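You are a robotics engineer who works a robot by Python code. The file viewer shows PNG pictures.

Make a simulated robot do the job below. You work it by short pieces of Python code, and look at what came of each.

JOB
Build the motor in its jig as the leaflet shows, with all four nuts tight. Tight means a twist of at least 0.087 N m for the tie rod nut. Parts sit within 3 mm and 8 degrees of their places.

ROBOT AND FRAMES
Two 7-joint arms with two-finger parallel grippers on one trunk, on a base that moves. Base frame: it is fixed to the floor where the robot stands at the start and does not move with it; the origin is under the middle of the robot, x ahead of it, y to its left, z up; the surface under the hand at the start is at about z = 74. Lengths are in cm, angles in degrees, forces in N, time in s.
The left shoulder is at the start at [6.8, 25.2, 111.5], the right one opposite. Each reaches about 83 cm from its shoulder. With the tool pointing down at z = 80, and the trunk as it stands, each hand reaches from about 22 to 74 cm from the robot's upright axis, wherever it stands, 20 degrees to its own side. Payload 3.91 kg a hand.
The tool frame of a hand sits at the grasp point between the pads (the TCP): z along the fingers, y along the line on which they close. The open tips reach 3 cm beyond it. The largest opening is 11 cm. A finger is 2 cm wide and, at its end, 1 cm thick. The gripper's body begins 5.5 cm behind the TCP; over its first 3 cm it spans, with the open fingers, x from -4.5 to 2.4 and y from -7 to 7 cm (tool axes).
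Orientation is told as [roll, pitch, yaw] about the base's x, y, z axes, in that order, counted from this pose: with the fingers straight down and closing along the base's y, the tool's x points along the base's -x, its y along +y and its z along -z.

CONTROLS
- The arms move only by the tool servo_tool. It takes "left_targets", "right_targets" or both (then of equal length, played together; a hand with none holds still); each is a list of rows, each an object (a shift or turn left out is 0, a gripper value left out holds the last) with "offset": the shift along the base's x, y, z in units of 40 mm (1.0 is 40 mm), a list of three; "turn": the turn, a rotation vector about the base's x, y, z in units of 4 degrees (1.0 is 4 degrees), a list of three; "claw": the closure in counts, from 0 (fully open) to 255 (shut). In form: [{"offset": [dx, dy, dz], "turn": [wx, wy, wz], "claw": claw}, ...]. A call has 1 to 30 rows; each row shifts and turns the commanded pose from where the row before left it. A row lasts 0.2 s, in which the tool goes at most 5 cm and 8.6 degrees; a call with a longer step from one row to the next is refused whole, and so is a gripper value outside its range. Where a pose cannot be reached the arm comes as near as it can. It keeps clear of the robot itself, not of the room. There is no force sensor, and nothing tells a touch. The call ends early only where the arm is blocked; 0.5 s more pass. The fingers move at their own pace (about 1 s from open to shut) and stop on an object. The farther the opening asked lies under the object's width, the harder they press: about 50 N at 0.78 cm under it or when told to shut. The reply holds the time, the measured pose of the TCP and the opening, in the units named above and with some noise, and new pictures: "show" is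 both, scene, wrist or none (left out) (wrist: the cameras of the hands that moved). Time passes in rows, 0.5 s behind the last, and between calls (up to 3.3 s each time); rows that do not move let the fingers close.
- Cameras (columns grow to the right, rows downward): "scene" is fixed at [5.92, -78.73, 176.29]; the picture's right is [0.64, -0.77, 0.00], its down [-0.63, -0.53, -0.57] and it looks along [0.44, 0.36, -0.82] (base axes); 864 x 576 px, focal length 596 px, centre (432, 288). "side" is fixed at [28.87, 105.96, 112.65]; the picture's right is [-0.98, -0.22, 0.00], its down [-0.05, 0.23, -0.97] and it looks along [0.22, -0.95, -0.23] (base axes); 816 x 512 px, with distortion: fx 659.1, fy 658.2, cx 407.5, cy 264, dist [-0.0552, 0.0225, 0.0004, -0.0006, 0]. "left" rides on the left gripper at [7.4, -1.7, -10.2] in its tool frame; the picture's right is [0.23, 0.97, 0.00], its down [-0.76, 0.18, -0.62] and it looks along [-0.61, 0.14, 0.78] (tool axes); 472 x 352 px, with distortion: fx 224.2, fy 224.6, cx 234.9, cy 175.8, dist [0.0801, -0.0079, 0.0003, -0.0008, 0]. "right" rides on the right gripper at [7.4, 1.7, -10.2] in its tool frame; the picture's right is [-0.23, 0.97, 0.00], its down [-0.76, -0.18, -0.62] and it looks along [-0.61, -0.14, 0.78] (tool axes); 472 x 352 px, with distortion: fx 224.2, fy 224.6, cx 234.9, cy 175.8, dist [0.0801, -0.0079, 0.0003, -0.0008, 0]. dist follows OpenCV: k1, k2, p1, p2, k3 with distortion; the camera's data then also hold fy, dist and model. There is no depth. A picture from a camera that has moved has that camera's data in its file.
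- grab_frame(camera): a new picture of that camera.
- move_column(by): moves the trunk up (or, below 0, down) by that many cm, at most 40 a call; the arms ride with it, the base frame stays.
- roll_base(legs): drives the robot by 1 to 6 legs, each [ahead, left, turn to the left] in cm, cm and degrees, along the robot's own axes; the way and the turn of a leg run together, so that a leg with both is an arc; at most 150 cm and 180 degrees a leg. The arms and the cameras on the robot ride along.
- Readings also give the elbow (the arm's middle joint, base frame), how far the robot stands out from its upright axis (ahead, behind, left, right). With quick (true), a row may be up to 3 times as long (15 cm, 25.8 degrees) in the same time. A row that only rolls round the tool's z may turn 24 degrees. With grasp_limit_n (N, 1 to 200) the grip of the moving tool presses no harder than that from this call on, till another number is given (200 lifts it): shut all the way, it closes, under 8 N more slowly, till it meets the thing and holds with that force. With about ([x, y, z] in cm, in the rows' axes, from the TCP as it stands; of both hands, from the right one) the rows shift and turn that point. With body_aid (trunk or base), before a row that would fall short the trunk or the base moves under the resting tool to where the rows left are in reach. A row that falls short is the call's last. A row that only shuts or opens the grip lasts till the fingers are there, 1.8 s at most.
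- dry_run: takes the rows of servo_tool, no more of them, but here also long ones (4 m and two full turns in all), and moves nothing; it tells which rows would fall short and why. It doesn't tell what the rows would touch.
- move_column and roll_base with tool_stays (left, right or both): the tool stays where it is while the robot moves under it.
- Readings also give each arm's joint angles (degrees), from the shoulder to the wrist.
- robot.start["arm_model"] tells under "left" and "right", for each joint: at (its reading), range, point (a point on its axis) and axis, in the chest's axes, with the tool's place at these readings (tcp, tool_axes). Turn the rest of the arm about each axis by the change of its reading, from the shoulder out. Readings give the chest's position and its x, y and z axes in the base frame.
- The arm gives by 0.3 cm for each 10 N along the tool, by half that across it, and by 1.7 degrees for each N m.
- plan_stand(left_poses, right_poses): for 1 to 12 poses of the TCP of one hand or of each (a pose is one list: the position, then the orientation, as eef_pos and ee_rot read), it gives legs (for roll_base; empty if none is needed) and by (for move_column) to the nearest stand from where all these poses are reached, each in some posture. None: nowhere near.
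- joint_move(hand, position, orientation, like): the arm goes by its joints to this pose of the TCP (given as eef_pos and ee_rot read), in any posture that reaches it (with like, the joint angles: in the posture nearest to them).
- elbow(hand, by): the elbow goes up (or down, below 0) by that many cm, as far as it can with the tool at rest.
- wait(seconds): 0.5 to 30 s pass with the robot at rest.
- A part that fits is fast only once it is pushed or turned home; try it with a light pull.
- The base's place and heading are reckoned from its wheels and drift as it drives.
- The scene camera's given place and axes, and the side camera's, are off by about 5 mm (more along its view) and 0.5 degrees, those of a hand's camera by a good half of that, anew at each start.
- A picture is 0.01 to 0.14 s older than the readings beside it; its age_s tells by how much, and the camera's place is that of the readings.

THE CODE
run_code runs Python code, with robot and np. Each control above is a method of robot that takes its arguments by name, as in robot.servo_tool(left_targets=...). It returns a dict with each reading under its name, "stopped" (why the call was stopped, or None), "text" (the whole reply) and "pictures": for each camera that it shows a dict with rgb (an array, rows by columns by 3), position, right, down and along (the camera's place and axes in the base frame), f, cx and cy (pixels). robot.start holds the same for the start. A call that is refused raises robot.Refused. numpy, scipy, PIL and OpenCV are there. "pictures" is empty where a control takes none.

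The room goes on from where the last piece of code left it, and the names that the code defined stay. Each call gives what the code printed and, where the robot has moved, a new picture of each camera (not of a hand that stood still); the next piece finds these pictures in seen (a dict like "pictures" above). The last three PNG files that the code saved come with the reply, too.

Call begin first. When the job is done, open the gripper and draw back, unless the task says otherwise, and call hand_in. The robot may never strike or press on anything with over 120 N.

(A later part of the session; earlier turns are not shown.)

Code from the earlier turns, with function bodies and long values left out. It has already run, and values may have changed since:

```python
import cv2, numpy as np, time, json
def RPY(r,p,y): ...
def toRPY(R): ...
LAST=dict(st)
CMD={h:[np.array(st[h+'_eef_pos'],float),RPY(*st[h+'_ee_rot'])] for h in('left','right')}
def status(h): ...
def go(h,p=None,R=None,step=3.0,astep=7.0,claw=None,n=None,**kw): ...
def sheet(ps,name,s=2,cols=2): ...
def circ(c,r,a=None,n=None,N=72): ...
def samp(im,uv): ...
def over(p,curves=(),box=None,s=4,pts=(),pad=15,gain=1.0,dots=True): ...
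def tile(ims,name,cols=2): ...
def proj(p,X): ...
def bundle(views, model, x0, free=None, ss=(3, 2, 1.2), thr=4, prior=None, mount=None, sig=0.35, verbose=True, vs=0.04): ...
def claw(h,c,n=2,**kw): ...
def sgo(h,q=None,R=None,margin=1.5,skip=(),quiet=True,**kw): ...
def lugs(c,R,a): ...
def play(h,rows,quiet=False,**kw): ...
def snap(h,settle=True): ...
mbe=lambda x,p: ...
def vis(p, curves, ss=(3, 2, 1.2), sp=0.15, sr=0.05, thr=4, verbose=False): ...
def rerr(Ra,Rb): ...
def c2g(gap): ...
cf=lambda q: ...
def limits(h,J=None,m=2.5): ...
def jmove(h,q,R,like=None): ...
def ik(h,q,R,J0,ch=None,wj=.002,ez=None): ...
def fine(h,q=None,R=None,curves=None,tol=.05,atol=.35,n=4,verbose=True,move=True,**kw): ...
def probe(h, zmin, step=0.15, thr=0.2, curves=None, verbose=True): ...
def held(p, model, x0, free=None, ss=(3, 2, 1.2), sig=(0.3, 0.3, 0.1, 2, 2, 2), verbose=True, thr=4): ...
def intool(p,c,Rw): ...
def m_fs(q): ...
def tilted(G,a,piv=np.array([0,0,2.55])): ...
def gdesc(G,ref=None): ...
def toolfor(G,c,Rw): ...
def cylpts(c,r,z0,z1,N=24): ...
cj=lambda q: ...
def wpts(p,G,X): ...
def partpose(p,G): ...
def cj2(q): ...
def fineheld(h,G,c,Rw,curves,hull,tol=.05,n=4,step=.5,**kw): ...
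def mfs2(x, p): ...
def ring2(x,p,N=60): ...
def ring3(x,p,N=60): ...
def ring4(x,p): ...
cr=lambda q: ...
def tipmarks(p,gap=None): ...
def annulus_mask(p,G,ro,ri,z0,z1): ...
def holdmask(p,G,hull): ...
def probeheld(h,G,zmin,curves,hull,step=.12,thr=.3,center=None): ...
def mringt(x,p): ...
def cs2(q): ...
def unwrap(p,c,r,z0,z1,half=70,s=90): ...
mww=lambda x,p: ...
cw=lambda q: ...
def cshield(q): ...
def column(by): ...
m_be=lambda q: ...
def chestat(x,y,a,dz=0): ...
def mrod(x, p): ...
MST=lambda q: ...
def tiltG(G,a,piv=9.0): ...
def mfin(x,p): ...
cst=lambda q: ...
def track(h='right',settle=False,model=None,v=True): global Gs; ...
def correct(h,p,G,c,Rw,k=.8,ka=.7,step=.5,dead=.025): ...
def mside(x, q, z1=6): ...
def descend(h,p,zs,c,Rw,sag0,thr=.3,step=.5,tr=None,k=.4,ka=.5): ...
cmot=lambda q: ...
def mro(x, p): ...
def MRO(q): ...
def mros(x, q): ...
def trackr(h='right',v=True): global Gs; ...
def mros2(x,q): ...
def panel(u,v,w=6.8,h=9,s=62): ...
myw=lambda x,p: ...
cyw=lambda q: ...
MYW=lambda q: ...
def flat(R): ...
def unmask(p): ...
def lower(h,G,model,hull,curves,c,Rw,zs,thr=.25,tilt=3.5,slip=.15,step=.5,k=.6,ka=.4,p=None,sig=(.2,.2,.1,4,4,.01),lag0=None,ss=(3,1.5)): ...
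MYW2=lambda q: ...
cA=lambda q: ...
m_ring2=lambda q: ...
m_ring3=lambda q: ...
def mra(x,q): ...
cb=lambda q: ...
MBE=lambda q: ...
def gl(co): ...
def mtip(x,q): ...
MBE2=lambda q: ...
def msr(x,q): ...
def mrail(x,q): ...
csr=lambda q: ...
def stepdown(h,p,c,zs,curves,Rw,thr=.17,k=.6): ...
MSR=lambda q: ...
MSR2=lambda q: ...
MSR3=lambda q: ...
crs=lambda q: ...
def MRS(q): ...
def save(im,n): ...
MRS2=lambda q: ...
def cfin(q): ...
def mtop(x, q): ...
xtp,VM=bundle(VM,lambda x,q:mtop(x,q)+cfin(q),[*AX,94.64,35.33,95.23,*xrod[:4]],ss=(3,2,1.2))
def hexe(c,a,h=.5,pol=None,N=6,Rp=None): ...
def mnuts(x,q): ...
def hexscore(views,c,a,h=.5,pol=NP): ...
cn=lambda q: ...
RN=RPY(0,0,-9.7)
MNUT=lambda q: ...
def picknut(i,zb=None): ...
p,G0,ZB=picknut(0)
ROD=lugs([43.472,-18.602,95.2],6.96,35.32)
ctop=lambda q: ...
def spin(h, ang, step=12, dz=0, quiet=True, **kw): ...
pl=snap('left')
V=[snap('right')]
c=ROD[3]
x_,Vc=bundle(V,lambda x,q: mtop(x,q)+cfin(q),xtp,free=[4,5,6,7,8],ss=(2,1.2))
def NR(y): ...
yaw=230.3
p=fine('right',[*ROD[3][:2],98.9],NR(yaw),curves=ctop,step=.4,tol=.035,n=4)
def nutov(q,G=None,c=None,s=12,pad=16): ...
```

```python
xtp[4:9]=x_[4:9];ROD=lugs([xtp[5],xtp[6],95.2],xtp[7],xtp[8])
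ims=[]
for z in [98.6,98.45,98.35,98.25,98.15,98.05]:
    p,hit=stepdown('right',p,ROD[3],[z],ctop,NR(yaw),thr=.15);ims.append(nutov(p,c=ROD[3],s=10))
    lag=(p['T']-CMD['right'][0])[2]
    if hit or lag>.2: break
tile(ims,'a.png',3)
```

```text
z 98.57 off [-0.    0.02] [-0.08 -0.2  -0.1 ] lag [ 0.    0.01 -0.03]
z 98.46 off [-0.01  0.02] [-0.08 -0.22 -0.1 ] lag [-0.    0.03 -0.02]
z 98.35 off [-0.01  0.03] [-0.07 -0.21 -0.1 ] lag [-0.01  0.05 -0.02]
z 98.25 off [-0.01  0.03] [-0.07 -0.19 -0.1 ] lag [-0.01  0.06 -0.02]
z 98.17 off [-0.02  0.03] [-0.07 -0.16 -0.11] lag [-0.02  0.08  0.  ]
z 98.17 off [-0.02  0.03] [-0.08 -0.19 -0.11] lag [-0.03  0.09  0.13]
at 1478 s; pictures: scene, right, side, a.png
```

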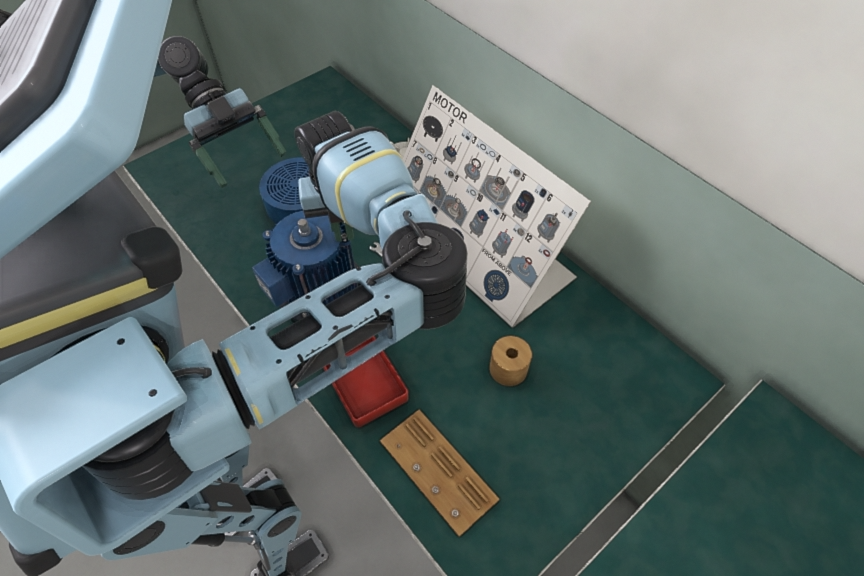

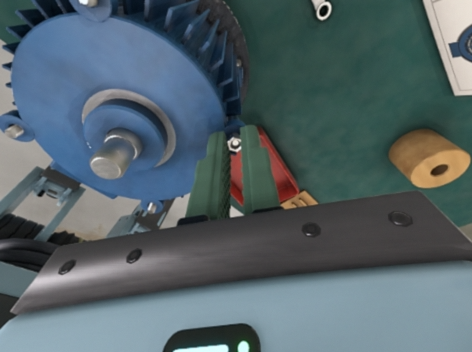

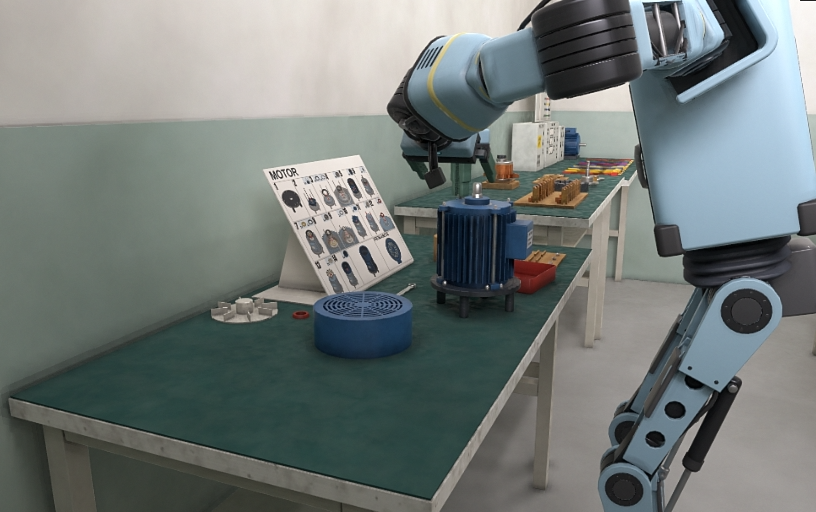

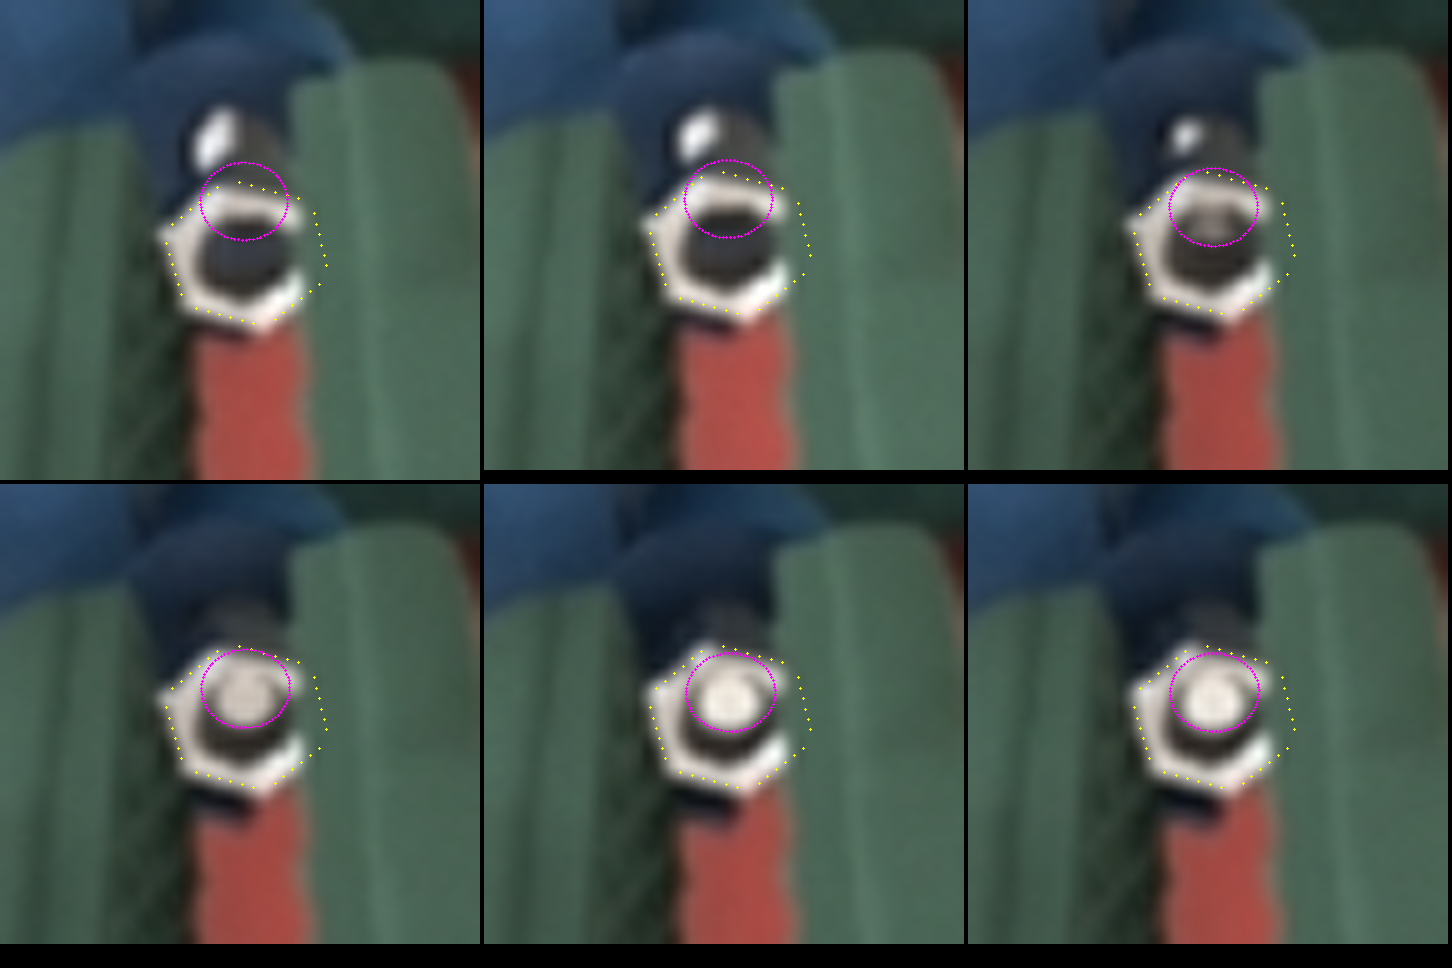

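```python
ims=[]
def rep(p,c):
    print('yaw %.1f'%yaw,'z %.3f'%p['T'][2],'off',np.round(p['T'][:2]-c[:2],2),'lag',np.round(p['T']-CMD['right'][0],2),rerr(p['R'],CMD['right'][1]),'gap',p['gap'],'J7',p['J'][6],'mad %.2f n %d'%(p['mad'],p['n']))
for i in range(5):
    r=spin('right',-60,step=8.5,dz=-.016);yaw-=60
    p=vis(snap('right'),ctop,sp=.1);rep(p,ROD[3]);ims.append(nutov(p,c=ROD[3],s=10))
    if r['stopped'] or p['gap']>1.02: break
tile(ims,'a.png',3)
```

```text
yaw 170.3 z 98.130 off [-0.03  0.03] lag [-0.04  0.1   0.1 ] [-0.03 -0.36 -0.01] gap 0.92 J7 -95.9 mad 0.37 n 161
yaw 110.3 z 98.121 off [0.   0.04] lag [-0.01  0.1   0.11] [-0.12 -0.18  0.07] gap 0.92 J7 -36.0 mad 0.32 n 159
yaw 50.3 z 98.104 off [ 0.02 -0.  ] lag [0.01 0.06 0.11] [-0.26  0.11 -0.2 ] gap 0.92 J7 23.8 mad 0.31 n 213
yaw -9.7 z 98.070 off [-0.01 -0.02] lag [-0.02  0.05  0.09] [-0.17  0.11  0.04] gap 0.92 J7 83.3 mad 0.30 n 143
yaw -69.7 z 98.080 off [-0.02  0.01] lag [-0.03  0.08  0.11] [ 0.01  0.13 -0.04] gap 0.92 J7 142.9 mad 0.33 n 114
at 1490 s; pictures: scene, right, side, a.png
```

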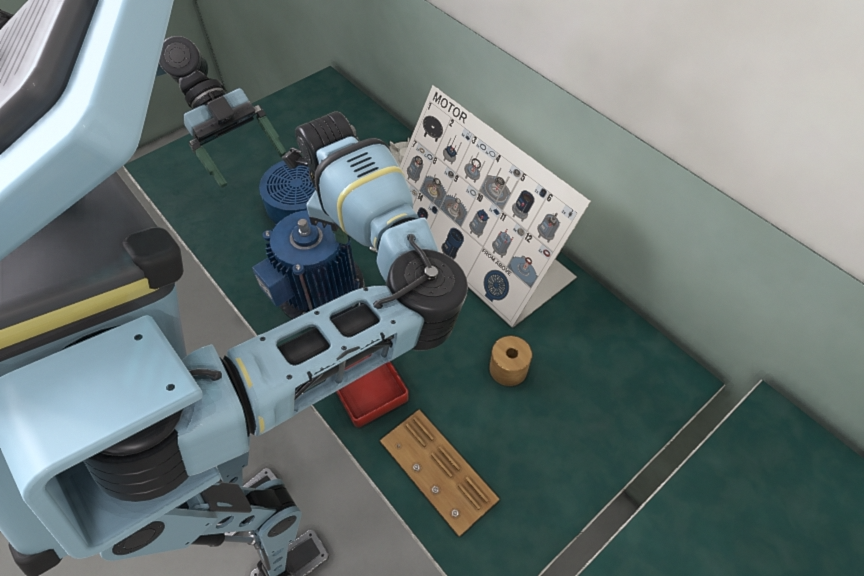

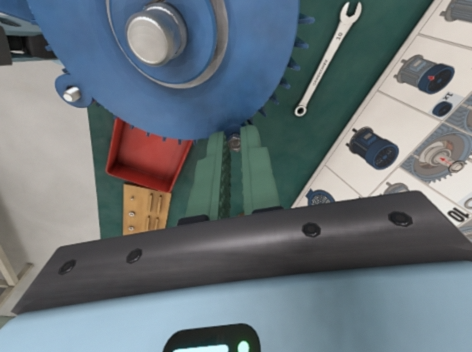

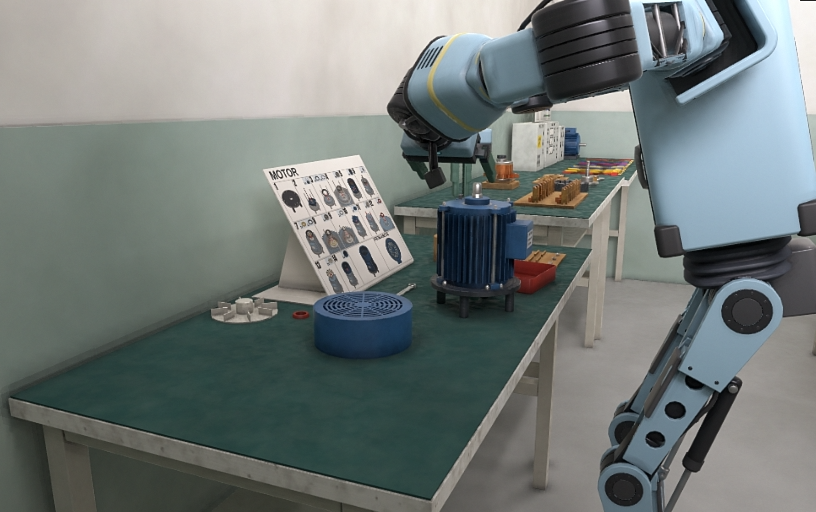

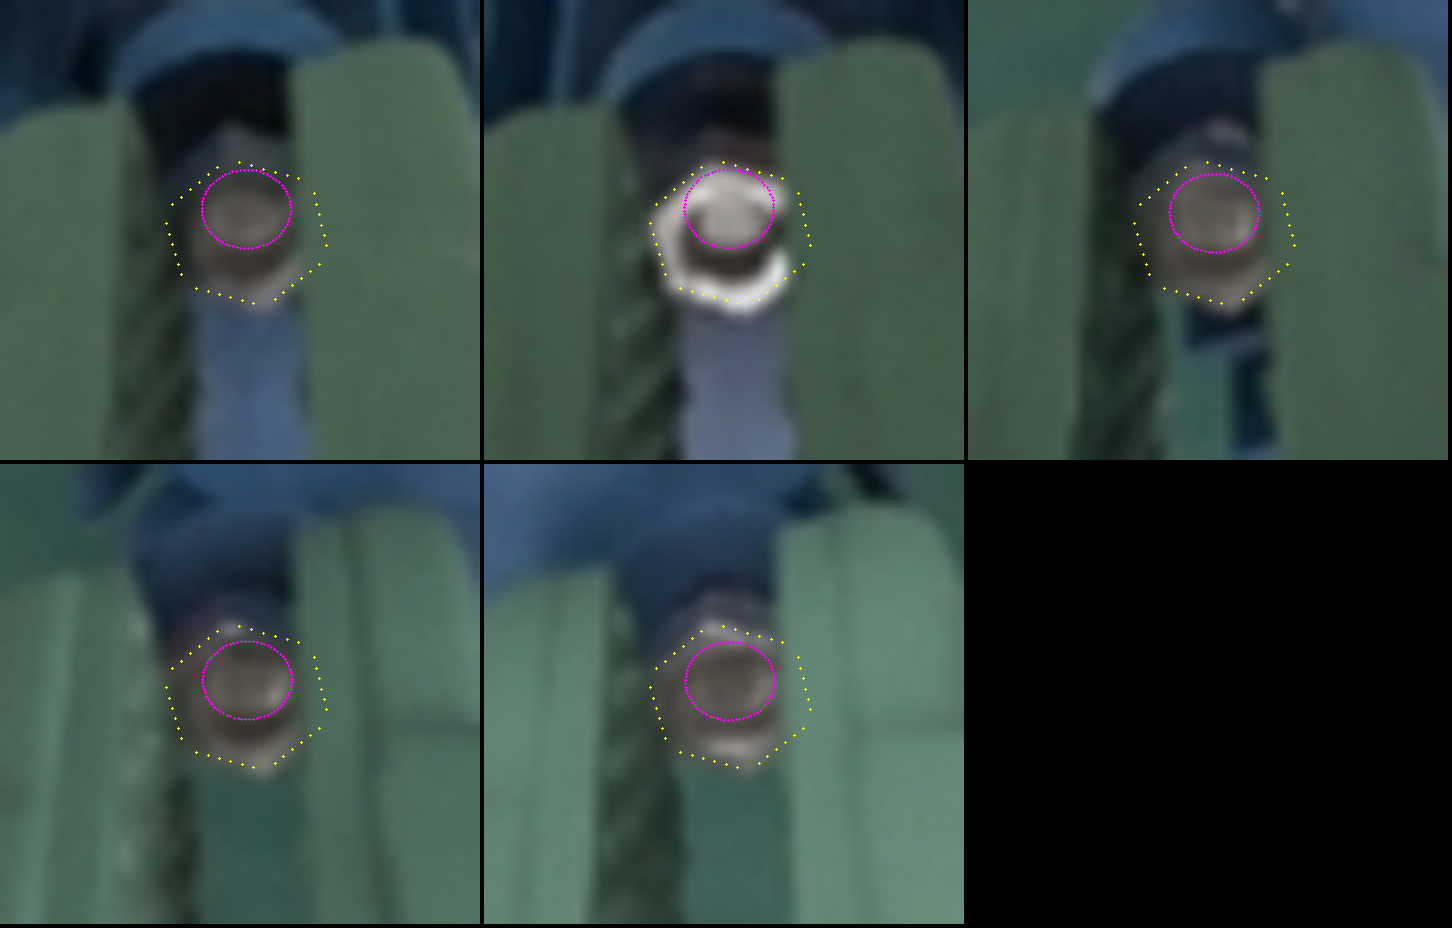

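```python
for dz in (.2,.15):
    go('right',CMD['right'][0]+[0,0,dz],quiet=True);p=vis(snap('right'),ctop,sp=.1);rep(p,ROD[3])
im1=nutov(p,c=ROD[3],s=10)
go('right',CMD['right'][0]-[0,0,.24],quiet=True);p=vis(snap('right'),ctop,sp=.1);rep(p,ROD[3])
tile([im1,nutov(p,c=ROD[3],s=10)],'a.png',2)
```

```text
yaw -69.7 z 98.075 off [-0.01  0.02] lag [-0.02  0.08 -0.09] [-0.11  0.27 -0.  ] gap 0.92 J7 142.8 mad 0.30 n 114
yaw -69.7 z 98.075 off [-0.01  0.01] lag [-0.02  0.08 -0.24] [-0.08  0.25  0.03] gap 0.92 J7 142.8 mad 0.33 n 122
yaw -69.7 z 98.076 off [-0.02  0.01] lag [-0.03  0.07  0.  ] [-0.04  0.19  0.03] gap 0.92 J7 142.7 mad 0.32 n 114
at 1493 s; pictures: scene, side, a.png
```

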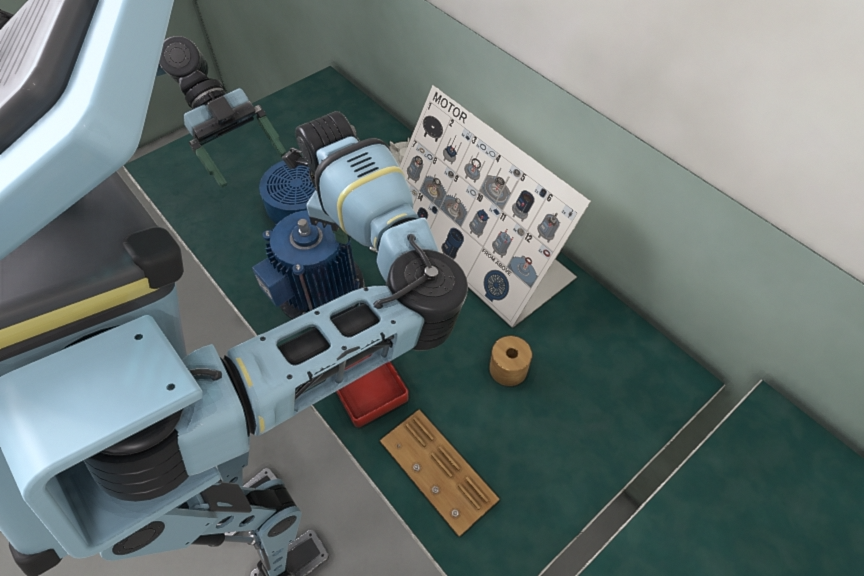

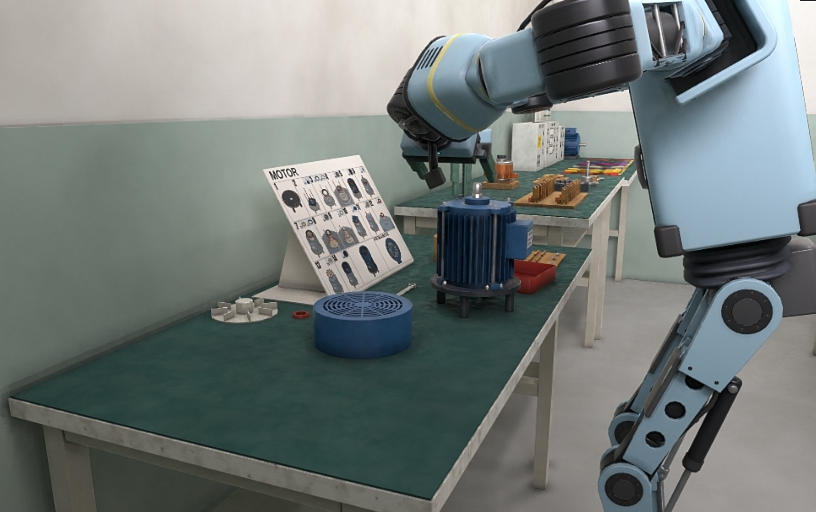

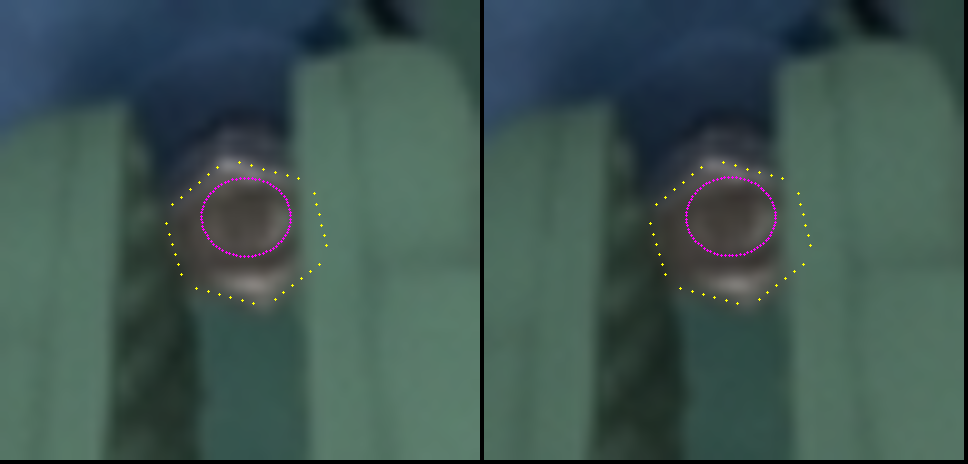

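```python
def regrip(c,z,y,F,tol=.045):
    global yaw
    claw('right',c2g(2.1),n=1,grasp_limit_n=200)
    if abs(y-yaw)>.5: spin('right',y-yaw,step=20)
    yaw=y
    p=fine('right',[*c[:2],z],NR(yaw),curves=ctop,step=.3,tol=tol,n=3,verbose=False)
    im=nutov(p,c=c,s=8);e=p['T']-[*c[:2],z]
    if np.linalg.norm(e[:2])>.1 or abs(e[2])>.13: raise RuntimeError('off %s'%e)
    g=claw('right',255,n=3,grasp_limit_n=F)
    p=vis(snap('right'),ctop,sp=.1);print('regrip err',np.round(e,2),end=' ');rep(p,c)
    return p,im
def stroke(c,total,inc,ims=None,dg=.035):
    global yaw
    g0=LAST['right_finger_gap'];n=int(round(total/inc))
    for i in range(n):
        r=spin('right',-inc,step=8.5,dz=-inc/3600);yaw-=inc
        p=vis(snap('right'),ctop,sp=.1);rep(p,c)
        if ims is not None: ims.append(nutov(p,c=c,s=8))
        if r['stopped'] or p['gap']>g0+dg: print('RESISTS');return p,True
        g0=min(g0,p['gap'])
    return p,False
ims=[]
p,im=regrip(ROD[3],98.07,230.3,10);ims.append(im)
p,res=stroke(ROD[3],300,60,ims)
if not res:
    p,im=regrip(ROD[3],97.99,230.3,10);ims.append(im)
    p,res=stroke(ROD[3],300,60,ims)
tile(ims,'a.png',6)
```

```text
regrip err [-0.   -0.04 -0.  ] yaw 230.3 z 98.085 off [-0.04 -0.01] lag [-0.04  0.03  0.02] [ 0.43 -0.06  0.16] gap 0.88 J7 -156.2 mad 0.23 n 209
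yaw 170.3 z 98.057 off [-0.04  0.04] lag [-0.03  0.08  0.01] [-0.02  0.08 -0.26] gap 0.88 J7 -95.9 mad 0.33 n 146
yaw 110.3 z 98.030 off [0.   0.08] lag [ 0.    0.12 -0.01] [-0.44  0.1   0.04] gap 0.88 J7 -36.0 mad 0.29 n 154
yaw 50.3 z 98.029 off [0.04 0.02] lag [0.04 0.06 0.01] [-0.31  0.14 -0.02] gap 0.88 J7 23.6 mad 0.32 n 218
yaw -9.7 z 97.987 off [ 0.03 -0.03] lag [ 0.03  0.01 -0.02] [ 0.01  0.35 -0.29] gap 0.88 J7 83.1 mad 0.33 n 140
yaw -69.7 z 98.031 off [-0.01 -0.03] lag [-0.01  0.01  0.05] [ 0.21  0.09 -0.17] gap 0.88 J7 142.7 mad 0.25 n 112
regrip err [0.06 0.   0.05] yaw 230.3 z 98.043 off [-0.    0.06] lag [-0.05  0.05  0.02] [-0.02 -0.14  0.11] gap 0.97 J7 -155.9 mad 0.20 n 218
yaw 170.3 z 98.006 off [0.04 0.02] lag [-0.01  0.02 -0.  ] [0.12 0.24 0.15] gap 0.97 J7 -96.3 mad 0.34 n 166
yaw 110.3 z 98.024 off [0.02 0.  ] lag [-0.02  0.    0.03] [-0.18  0.05 -0.08] gap 0.97 J7 -35.9 mad 0.33 n 155
yaw 50.3 z 98.049 off [0.07 0.07] lag [0.02 0.07 0.08] [ 0.09 -0.2   0.06] gap 0.97 J7 23.6 mad 0.27 n 207
yaw -9.7 z 97.984 off [ 0.05 -0.03] lag [ 0.01 -0.04  0.03] [-0.12 -0.38 -0.14] gap 0.97 J7 83.6 mad 0.28 n 142
yaw -69.7 z 98.011 off [ 0.   -0.06] lag [-0.04 -0.06  0.07] [-0.15  0.04 -0.06] gap 0.97 J7 142.8 mad 0.30 n 117
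at 1538 s; pictures: scene, side, a.png
```

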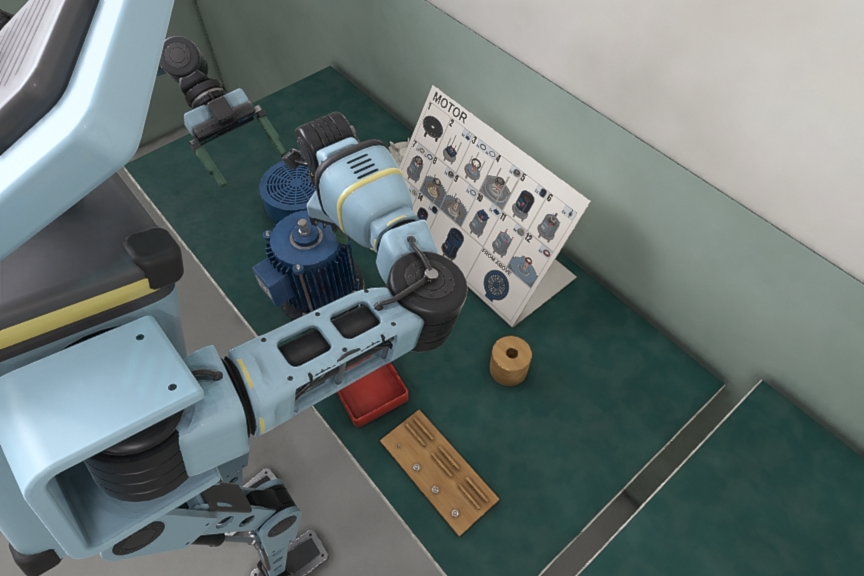

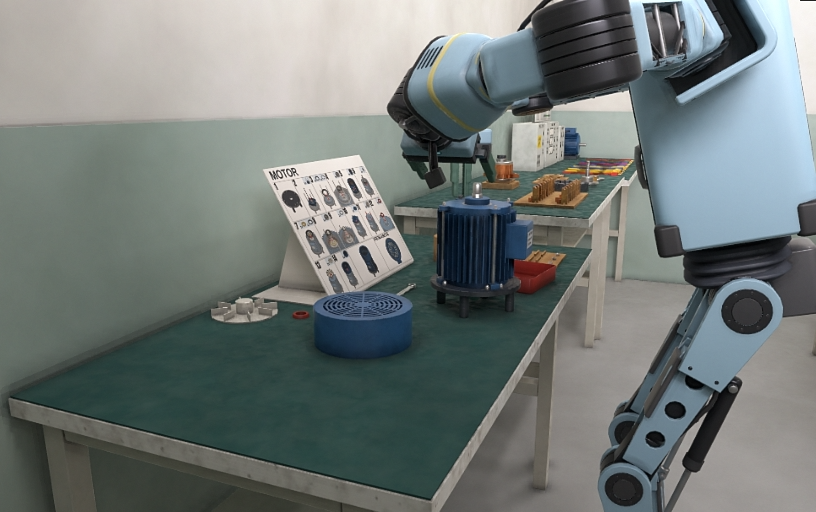

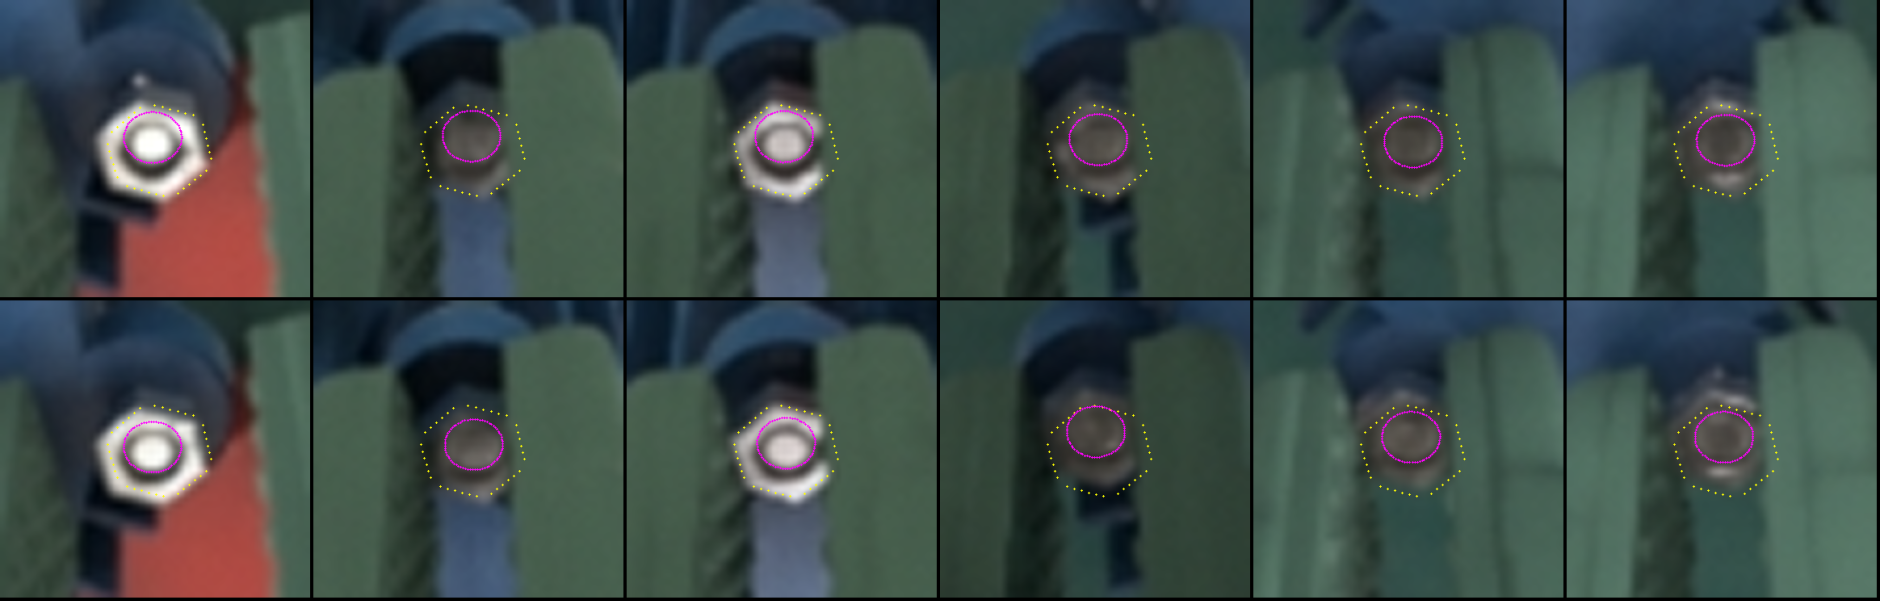

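```python
claw('right',c2g(2.4),n=1,grasp_limit_n=200)
V=[]
for y in [-9.7,50.3,110.3,140,170.3,200,230.3]:
    spin('right',y-yaw,step=20);yaw=y
    V.append(vis(snap('right'),ctop,sp=.1))
c=ROD[3]
def hexov(q,c,z,a,s=10): return over(q,[np.vstack([h[0] for h in hexe([*c[:2],z],a)]),circ([*c[:2],95.2],.24)],s=s,pad=14)
tile([hexov(q,c,95.23,20.3) for q in V]+[over(q,[circ([*c[:2],95.23],.55)],s=10,pad=14)*0+hexov(q,c,95.23,20.3)*0+over(q,[],box=None,pts=[circ([*c[:2],95.23],.55)],s=10,pad=14)*0 for q in []],'a.png',4)
for q in V:
    best=max((hexscore([q],[*c[:2],z],a,pol=np.array([-.6,-.6,-.4])),z,a) for z in np.arange(95.0,95.5,.03) for a in np.arange(0,60,2))
    print(np.round(best,2))
```

```text
[4730.     95.27   20.  ]
[5156.46   95.33   20.  ]
[7539.21   95.36   20.  ]
[8096.38   95.39   22.  ]
[6169.42   95.36   20.  ]
[3875.94   95.36   18.  ]
[8138.76   95.33   20.  ]
at 1549 s; pictures: scene, right, side, a.png
```

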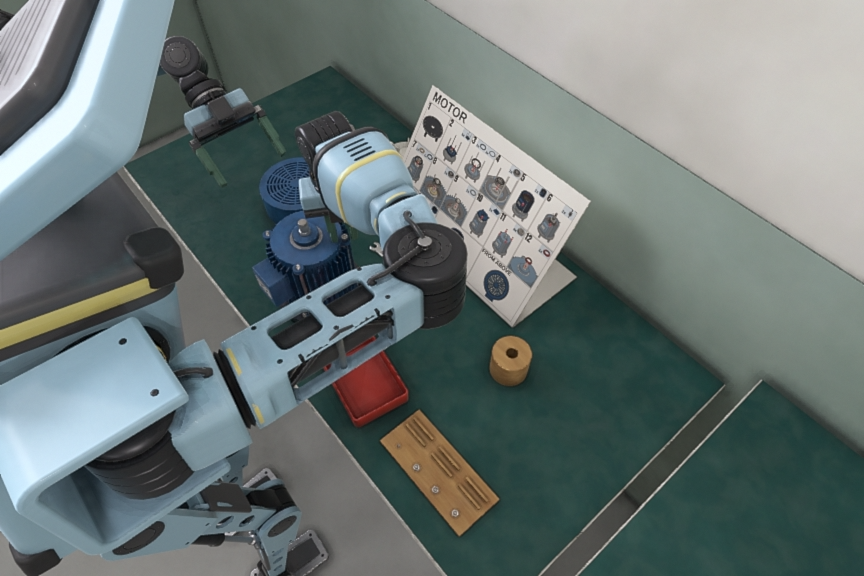

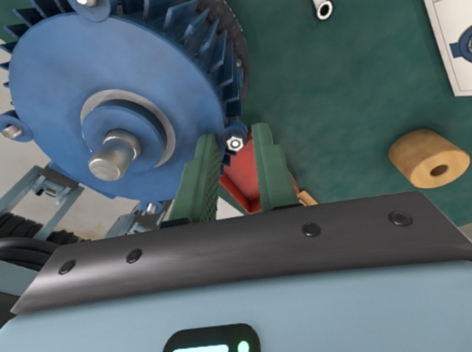

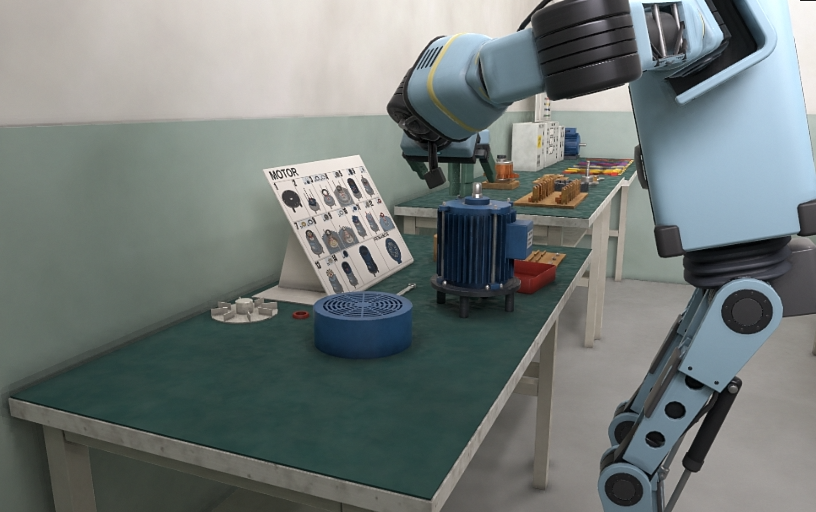

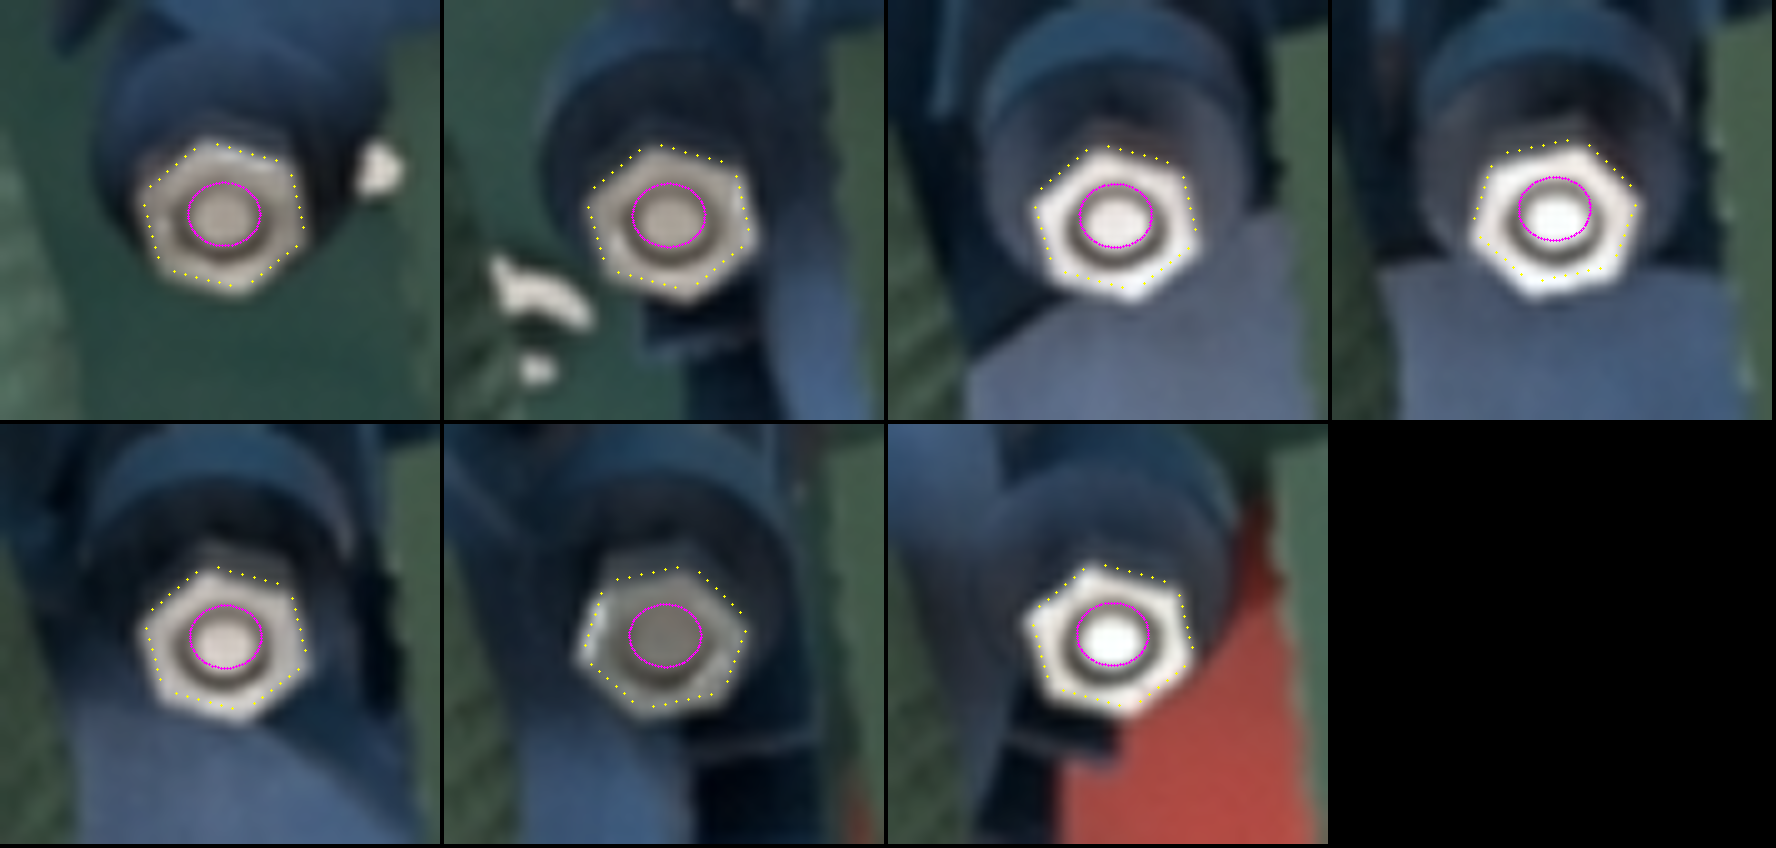

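```python
def hexang(views,c,z0=95.2,dz=.16):
    pol=np.array([-.6,-.6,-.4])
    b=max((hexscore(views,[*c[:2],z],a,pol=pol),z,a) for z in np.arange(z0-dz,z0+dz+.001,.04) for a in np.arange(0,60,3))
    b=max((hexscore(views,[*c[:2],z],a,pol=pol),z,a) for z in b[1]+np.arange(-.03,.031,.015) for a in b[2]+np.arange(-3,3.1,.5))
    return round(b[2]%60,1),round(b[1],3),int(b[0])
def inhand(p,c,zt):
    # angle of the nut against the jaws, from its far edges
    y=toRPY(p['R'])[2];im=p['rgb'].astype(np.float32);best=(-1e9,)
    xd=p['R'][:,0]
    for z in zt+np.arange(-.16,.17,.04):
        for a in np.arange(-30,30,2.):
            s=0
            for X,Xo,_ in hexe([*c[:2],z],y+30+a,N=8):
                n=(Xo-X)/.05;L=(X-p['T'])@p['R'];m=(L[:,0]<-.1)&(L[:,1]>-.42)&(L[:,1]<.25)
                if m.any():
                    ui=proj(p,(X-.07*n)[m]).reshape(-1,1,2);uo=proj(p,(X+.07*n)[m]).reshape(-1,1,2)
                    s+=((samp(im,uo)-samp(im,ui))@np.array([-1,-.3,.3])).sum()
                    
            best=max(best,(s,a,z))
    return best[1],round(best[2],2)
def stroke(c,total,inc,ims=None,dg=.025,zmin=97.78,zt=95.25):
    global yaw
    g0=LAST['right_finger_gap'];n=int(round(total/inc))
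    for i in range(n):
        r=spin('right',-inc,step=8.5,dz=-inc/3600 if CMD['right'][0][2]>zmin else 0);yaw-=inc
        p=vis(snap('right'),ctop,sp=.1);print(inhand(p,c,zt),end=' ');rep(p,c)
        if ims is not None: ims.append(nutov(p,c=c,s=8))
        if r['stopped'] or p['gap']>g0+dg: print('RESISTS');return p,True
        g0=min(g0,p['gap'])
    return p,False
ims=[]
p,im=regrip(ROD[3],97.92,230.3,15);ims.append(im)
p,res=stroke(ROD[3],275,25,ims)
claw('right',c2g(2.3),n=1,grasp_limit_n=200);q=vis(snap('right'),ctop,sp=.1);print(hexang([q],ROD[3]),(yaw+30)%60)
tile(ims,'a.png',6)
```

```text
regrip err [0.01 0.02 0.02] yaw 230.3 z 97.944 off [-0.    0.04] lag [-0.01  0.02  0.01] [-0.18  0.07  0.11] gap 0.97 J7 -156.0 mad 0.22 n 208
(np.float64(-4.0), np.float64(95.37)) yaw 205.3 z 97.968 off [0.02 0.05] lag [0.01 0.03 0.04] [-0.23  0.2  -0.04] gap 0.97 J7 -130.9 mad 0.30 n 232
(np.float64(-22.0), np.float64(95.37)) yaw 180.3 z 97.908 off [-0.02  0.03] lag [-0.03  0.01 -0.02] [ 0.05 -0.19  0.09] gap 0.97 J7 -105.8 mad 0.30 n 170
(np.float64(-6.0), np.float64(95.37)) yaw 155.3 z 97.964 off [0.01 0.02] lag [0.   0.   0.05] [-0.23 -0.03  0.07] gap 0.97 J7 -81.1 mad 0.37 n 173
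(np.float64(-2.0), np.float64(95.41)) yaw 130.3 z 97.881 off [-0.02  0.07] lag [-0.02  0.05 -0.03] [ 0.03  0.01 -0.17] gap 0.97 J7 -55.9 mad 0.30 n 173
(np.float64(0.0), np.float64(95.37)) yaw 105.3 z 97.910 off [0.01 0.04] lag [0.01 0.02 0.01] [-0.1   0.16  0.18] gap 0.97 J7 -31.4 mad 0.36 n 152
(np.float64(0.0), np.float64(95.33)) yaw 80.3 z 97.944 off [0.03 0.01] lag [ 0.02 -0.01  0.05] [0.19 0.21 0.28] gap 0.97 J7 -6.6 mad 0.28 n 187
(np.float64(0.0), np.float64(95.33)) yaw 55.3 z 97.973 off [ 0.02 -0.01] lag [ 0.01 -0.03  0.09] [ 0.28 -0.03 -0.2 ] gap 0.97 J7 18.7 mad 0.30 n 240
(np.float64(10.0), np.float64(95.41)) yaw 30.3 z 97.901 off [0.05 0.04] lag [0.04 0.02 0.02] [ 0.02 -0.04 -0.11] gap 0.97 J7 43.7 mad 0.41 n 122
(np.float64(-6.0), np.float64(95.25)) yaw 5.3 z 98.117 off [ 0.1  -0.01] lag [ 0.09 -0.03  0.24] [ 0.04 -0.36  0.01] gap 0.96 J7 68.6 mad 0.32 n 137
(np.float64(-8.0), np.float64(95.21)) yaw -19.7 z 98.130 off [ 0.06 -0.05] lag [ 0.05 -0.07  0.26] [-0.16 -0.35  0.09] gap 0.94 J7 93.3 mad 0.30 n 101
(np.float64(-2.0), np.float64(95.21)) yaw -44.7 z 98.149 off [-0.01 -0.03] lag [-0.02 -0.05  0.29] [-0.29 -0.16  0.15] gap 0.95 J7 117.9 mad 0.30 n 84
(np.float64(45.5), np.float64(95.225), 4797) 45.30000000000001
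at 1571 s; pictures: scene, right, side, a.png
```

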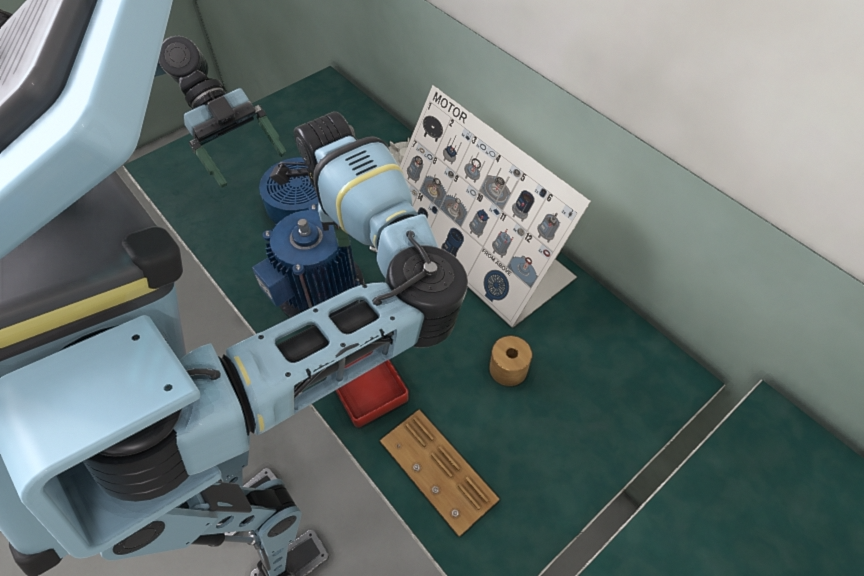

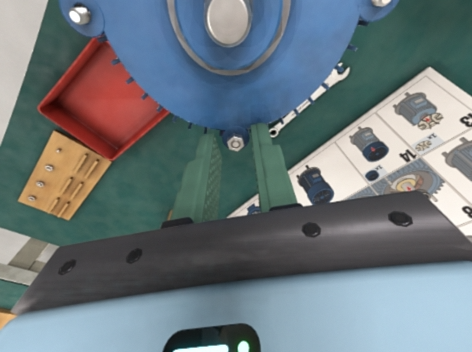

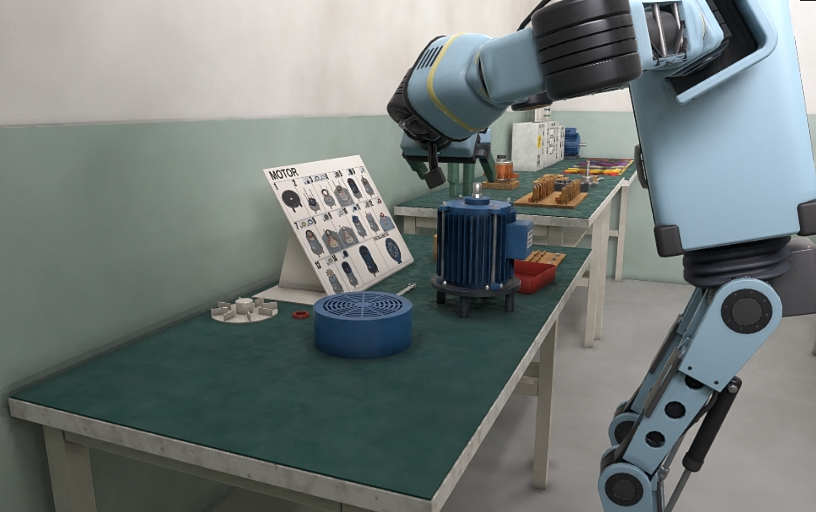

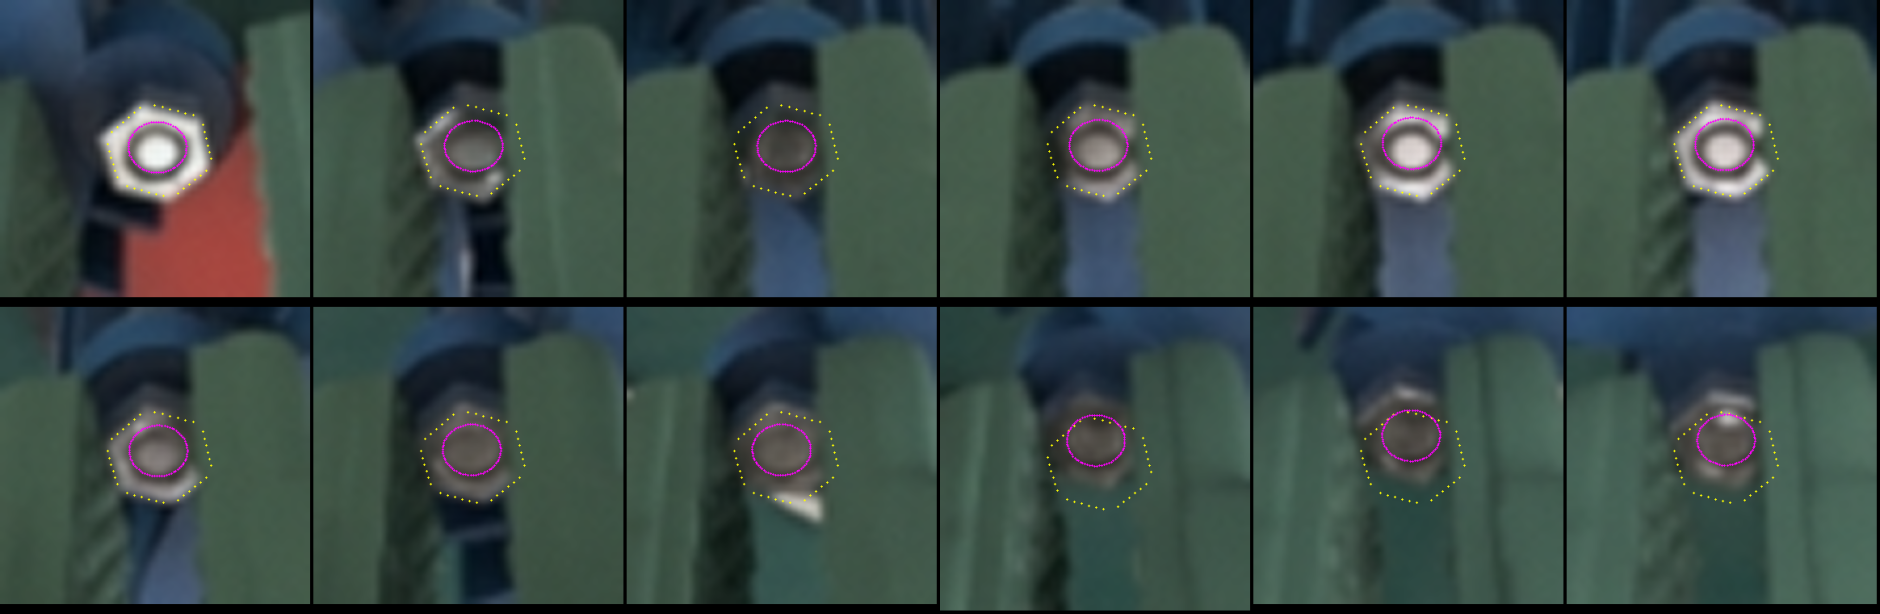

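```python
print(np.round(q['T']-CMD['right'][0],2),q['J'])
def startyaw(a,ymax=243):
    # largest yaw at which the jaws lie on flats whose normal is a
    y=(a-30)%60
    return y+60*np.floor((ymax-y)/60)
def letgo(c,z0=95.2,show=None):
    claw('right',c2g(2.2),n=1,grasp_limit_n=200);q=vis(snap('right'),ctop,sp=.1);a,z,s=hexang([q],c,z0)
    d=(a-(yaw+30)+30)%60-30
    print('nut angle %.1f top %.2f score %d  behind the hand by %.1f'%(a,z,s,d))
    if show is not None: show.append(hexov(q,c,z,a,s=8))
    return a,d
ims=[]
p,im=regrip(ROD[3],97.85,startyaw(45.4),15);ims.append(im)
p,res=stroke(ROD[3],150,25,ims)
a,d=letgo(ROD[3],show=ims)
tile(ims,'a.png',6)
```

```text
[-0.08  0.04  0.22] [93.4, 8.4, -87.2, 92.5, 78.8, -91.8, 118.1]
regrip err [-0.04 -0.05  0.08] yaw 195.4 z 97.931 off [-0.04 -0.  ] lag [-0.01  0.03  0.03] [0.35 0.01 0.21] gap 0.93 J7 -121.3 mad 0.32 n 212
(np.float64(-28.0), np.float64(95.37)) yaw 170.4 z 97.947 off [-0.03  0.01] lag [-0.    0.05  0.05] [ 0.18 -0.02  0.24] gap 0.93 J7 -96.3 mad 0.28 n 153
(np.float64(-2.0), np.float64(95.33)) yaw 145.4 z 97.905 off [-0.05  0.06] lag [-0.02  0.09  0.02] [-0.02 -0.32 -0.05] gap 0.93 J7 -71.0 mad 0.31 n 185
(np.float64(-2.0), np.float64(95.29)) yaw 120.4 z 97.933 off [0.01 0.03] lag [0.04 0.07 0.05] [ 0.18 -0.06  0.09] gap 0.93 J7 -46.3 mad 0.26 n 149
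(np.float64(0.0), np.float64(95.25)) yaw 95.4 z 97.889 off [0.02 0.03] lag [0.05 0.06 0.01] [0.02 0.23 0.08] gap 0.93 J7 -21.6 mad 0.32 n 161
(np.float64(0.0), np.float64(95.29)) yaw 70.4 z 97.901 off [0.04 0.01] lag [0.07 0.05 0.03] [0.19 0.21 0.19] gap 0.93 J7 3.2 mad 0.31 n 209
(np.float64(0.0), np.float64(95.17)) yaw 45.4 z 97.865 off [ 0.04 -0.  ] lag [0.07 0.03 0.  ] [0.27 0.15 0.12] gap 0.93 J7 28.2 mad 0.38 n 182
nut angle 16.5 top 95.22 score 4485  behind the hand by 1.1
at 1591 s; pictures: scene, right, side, a.png
```

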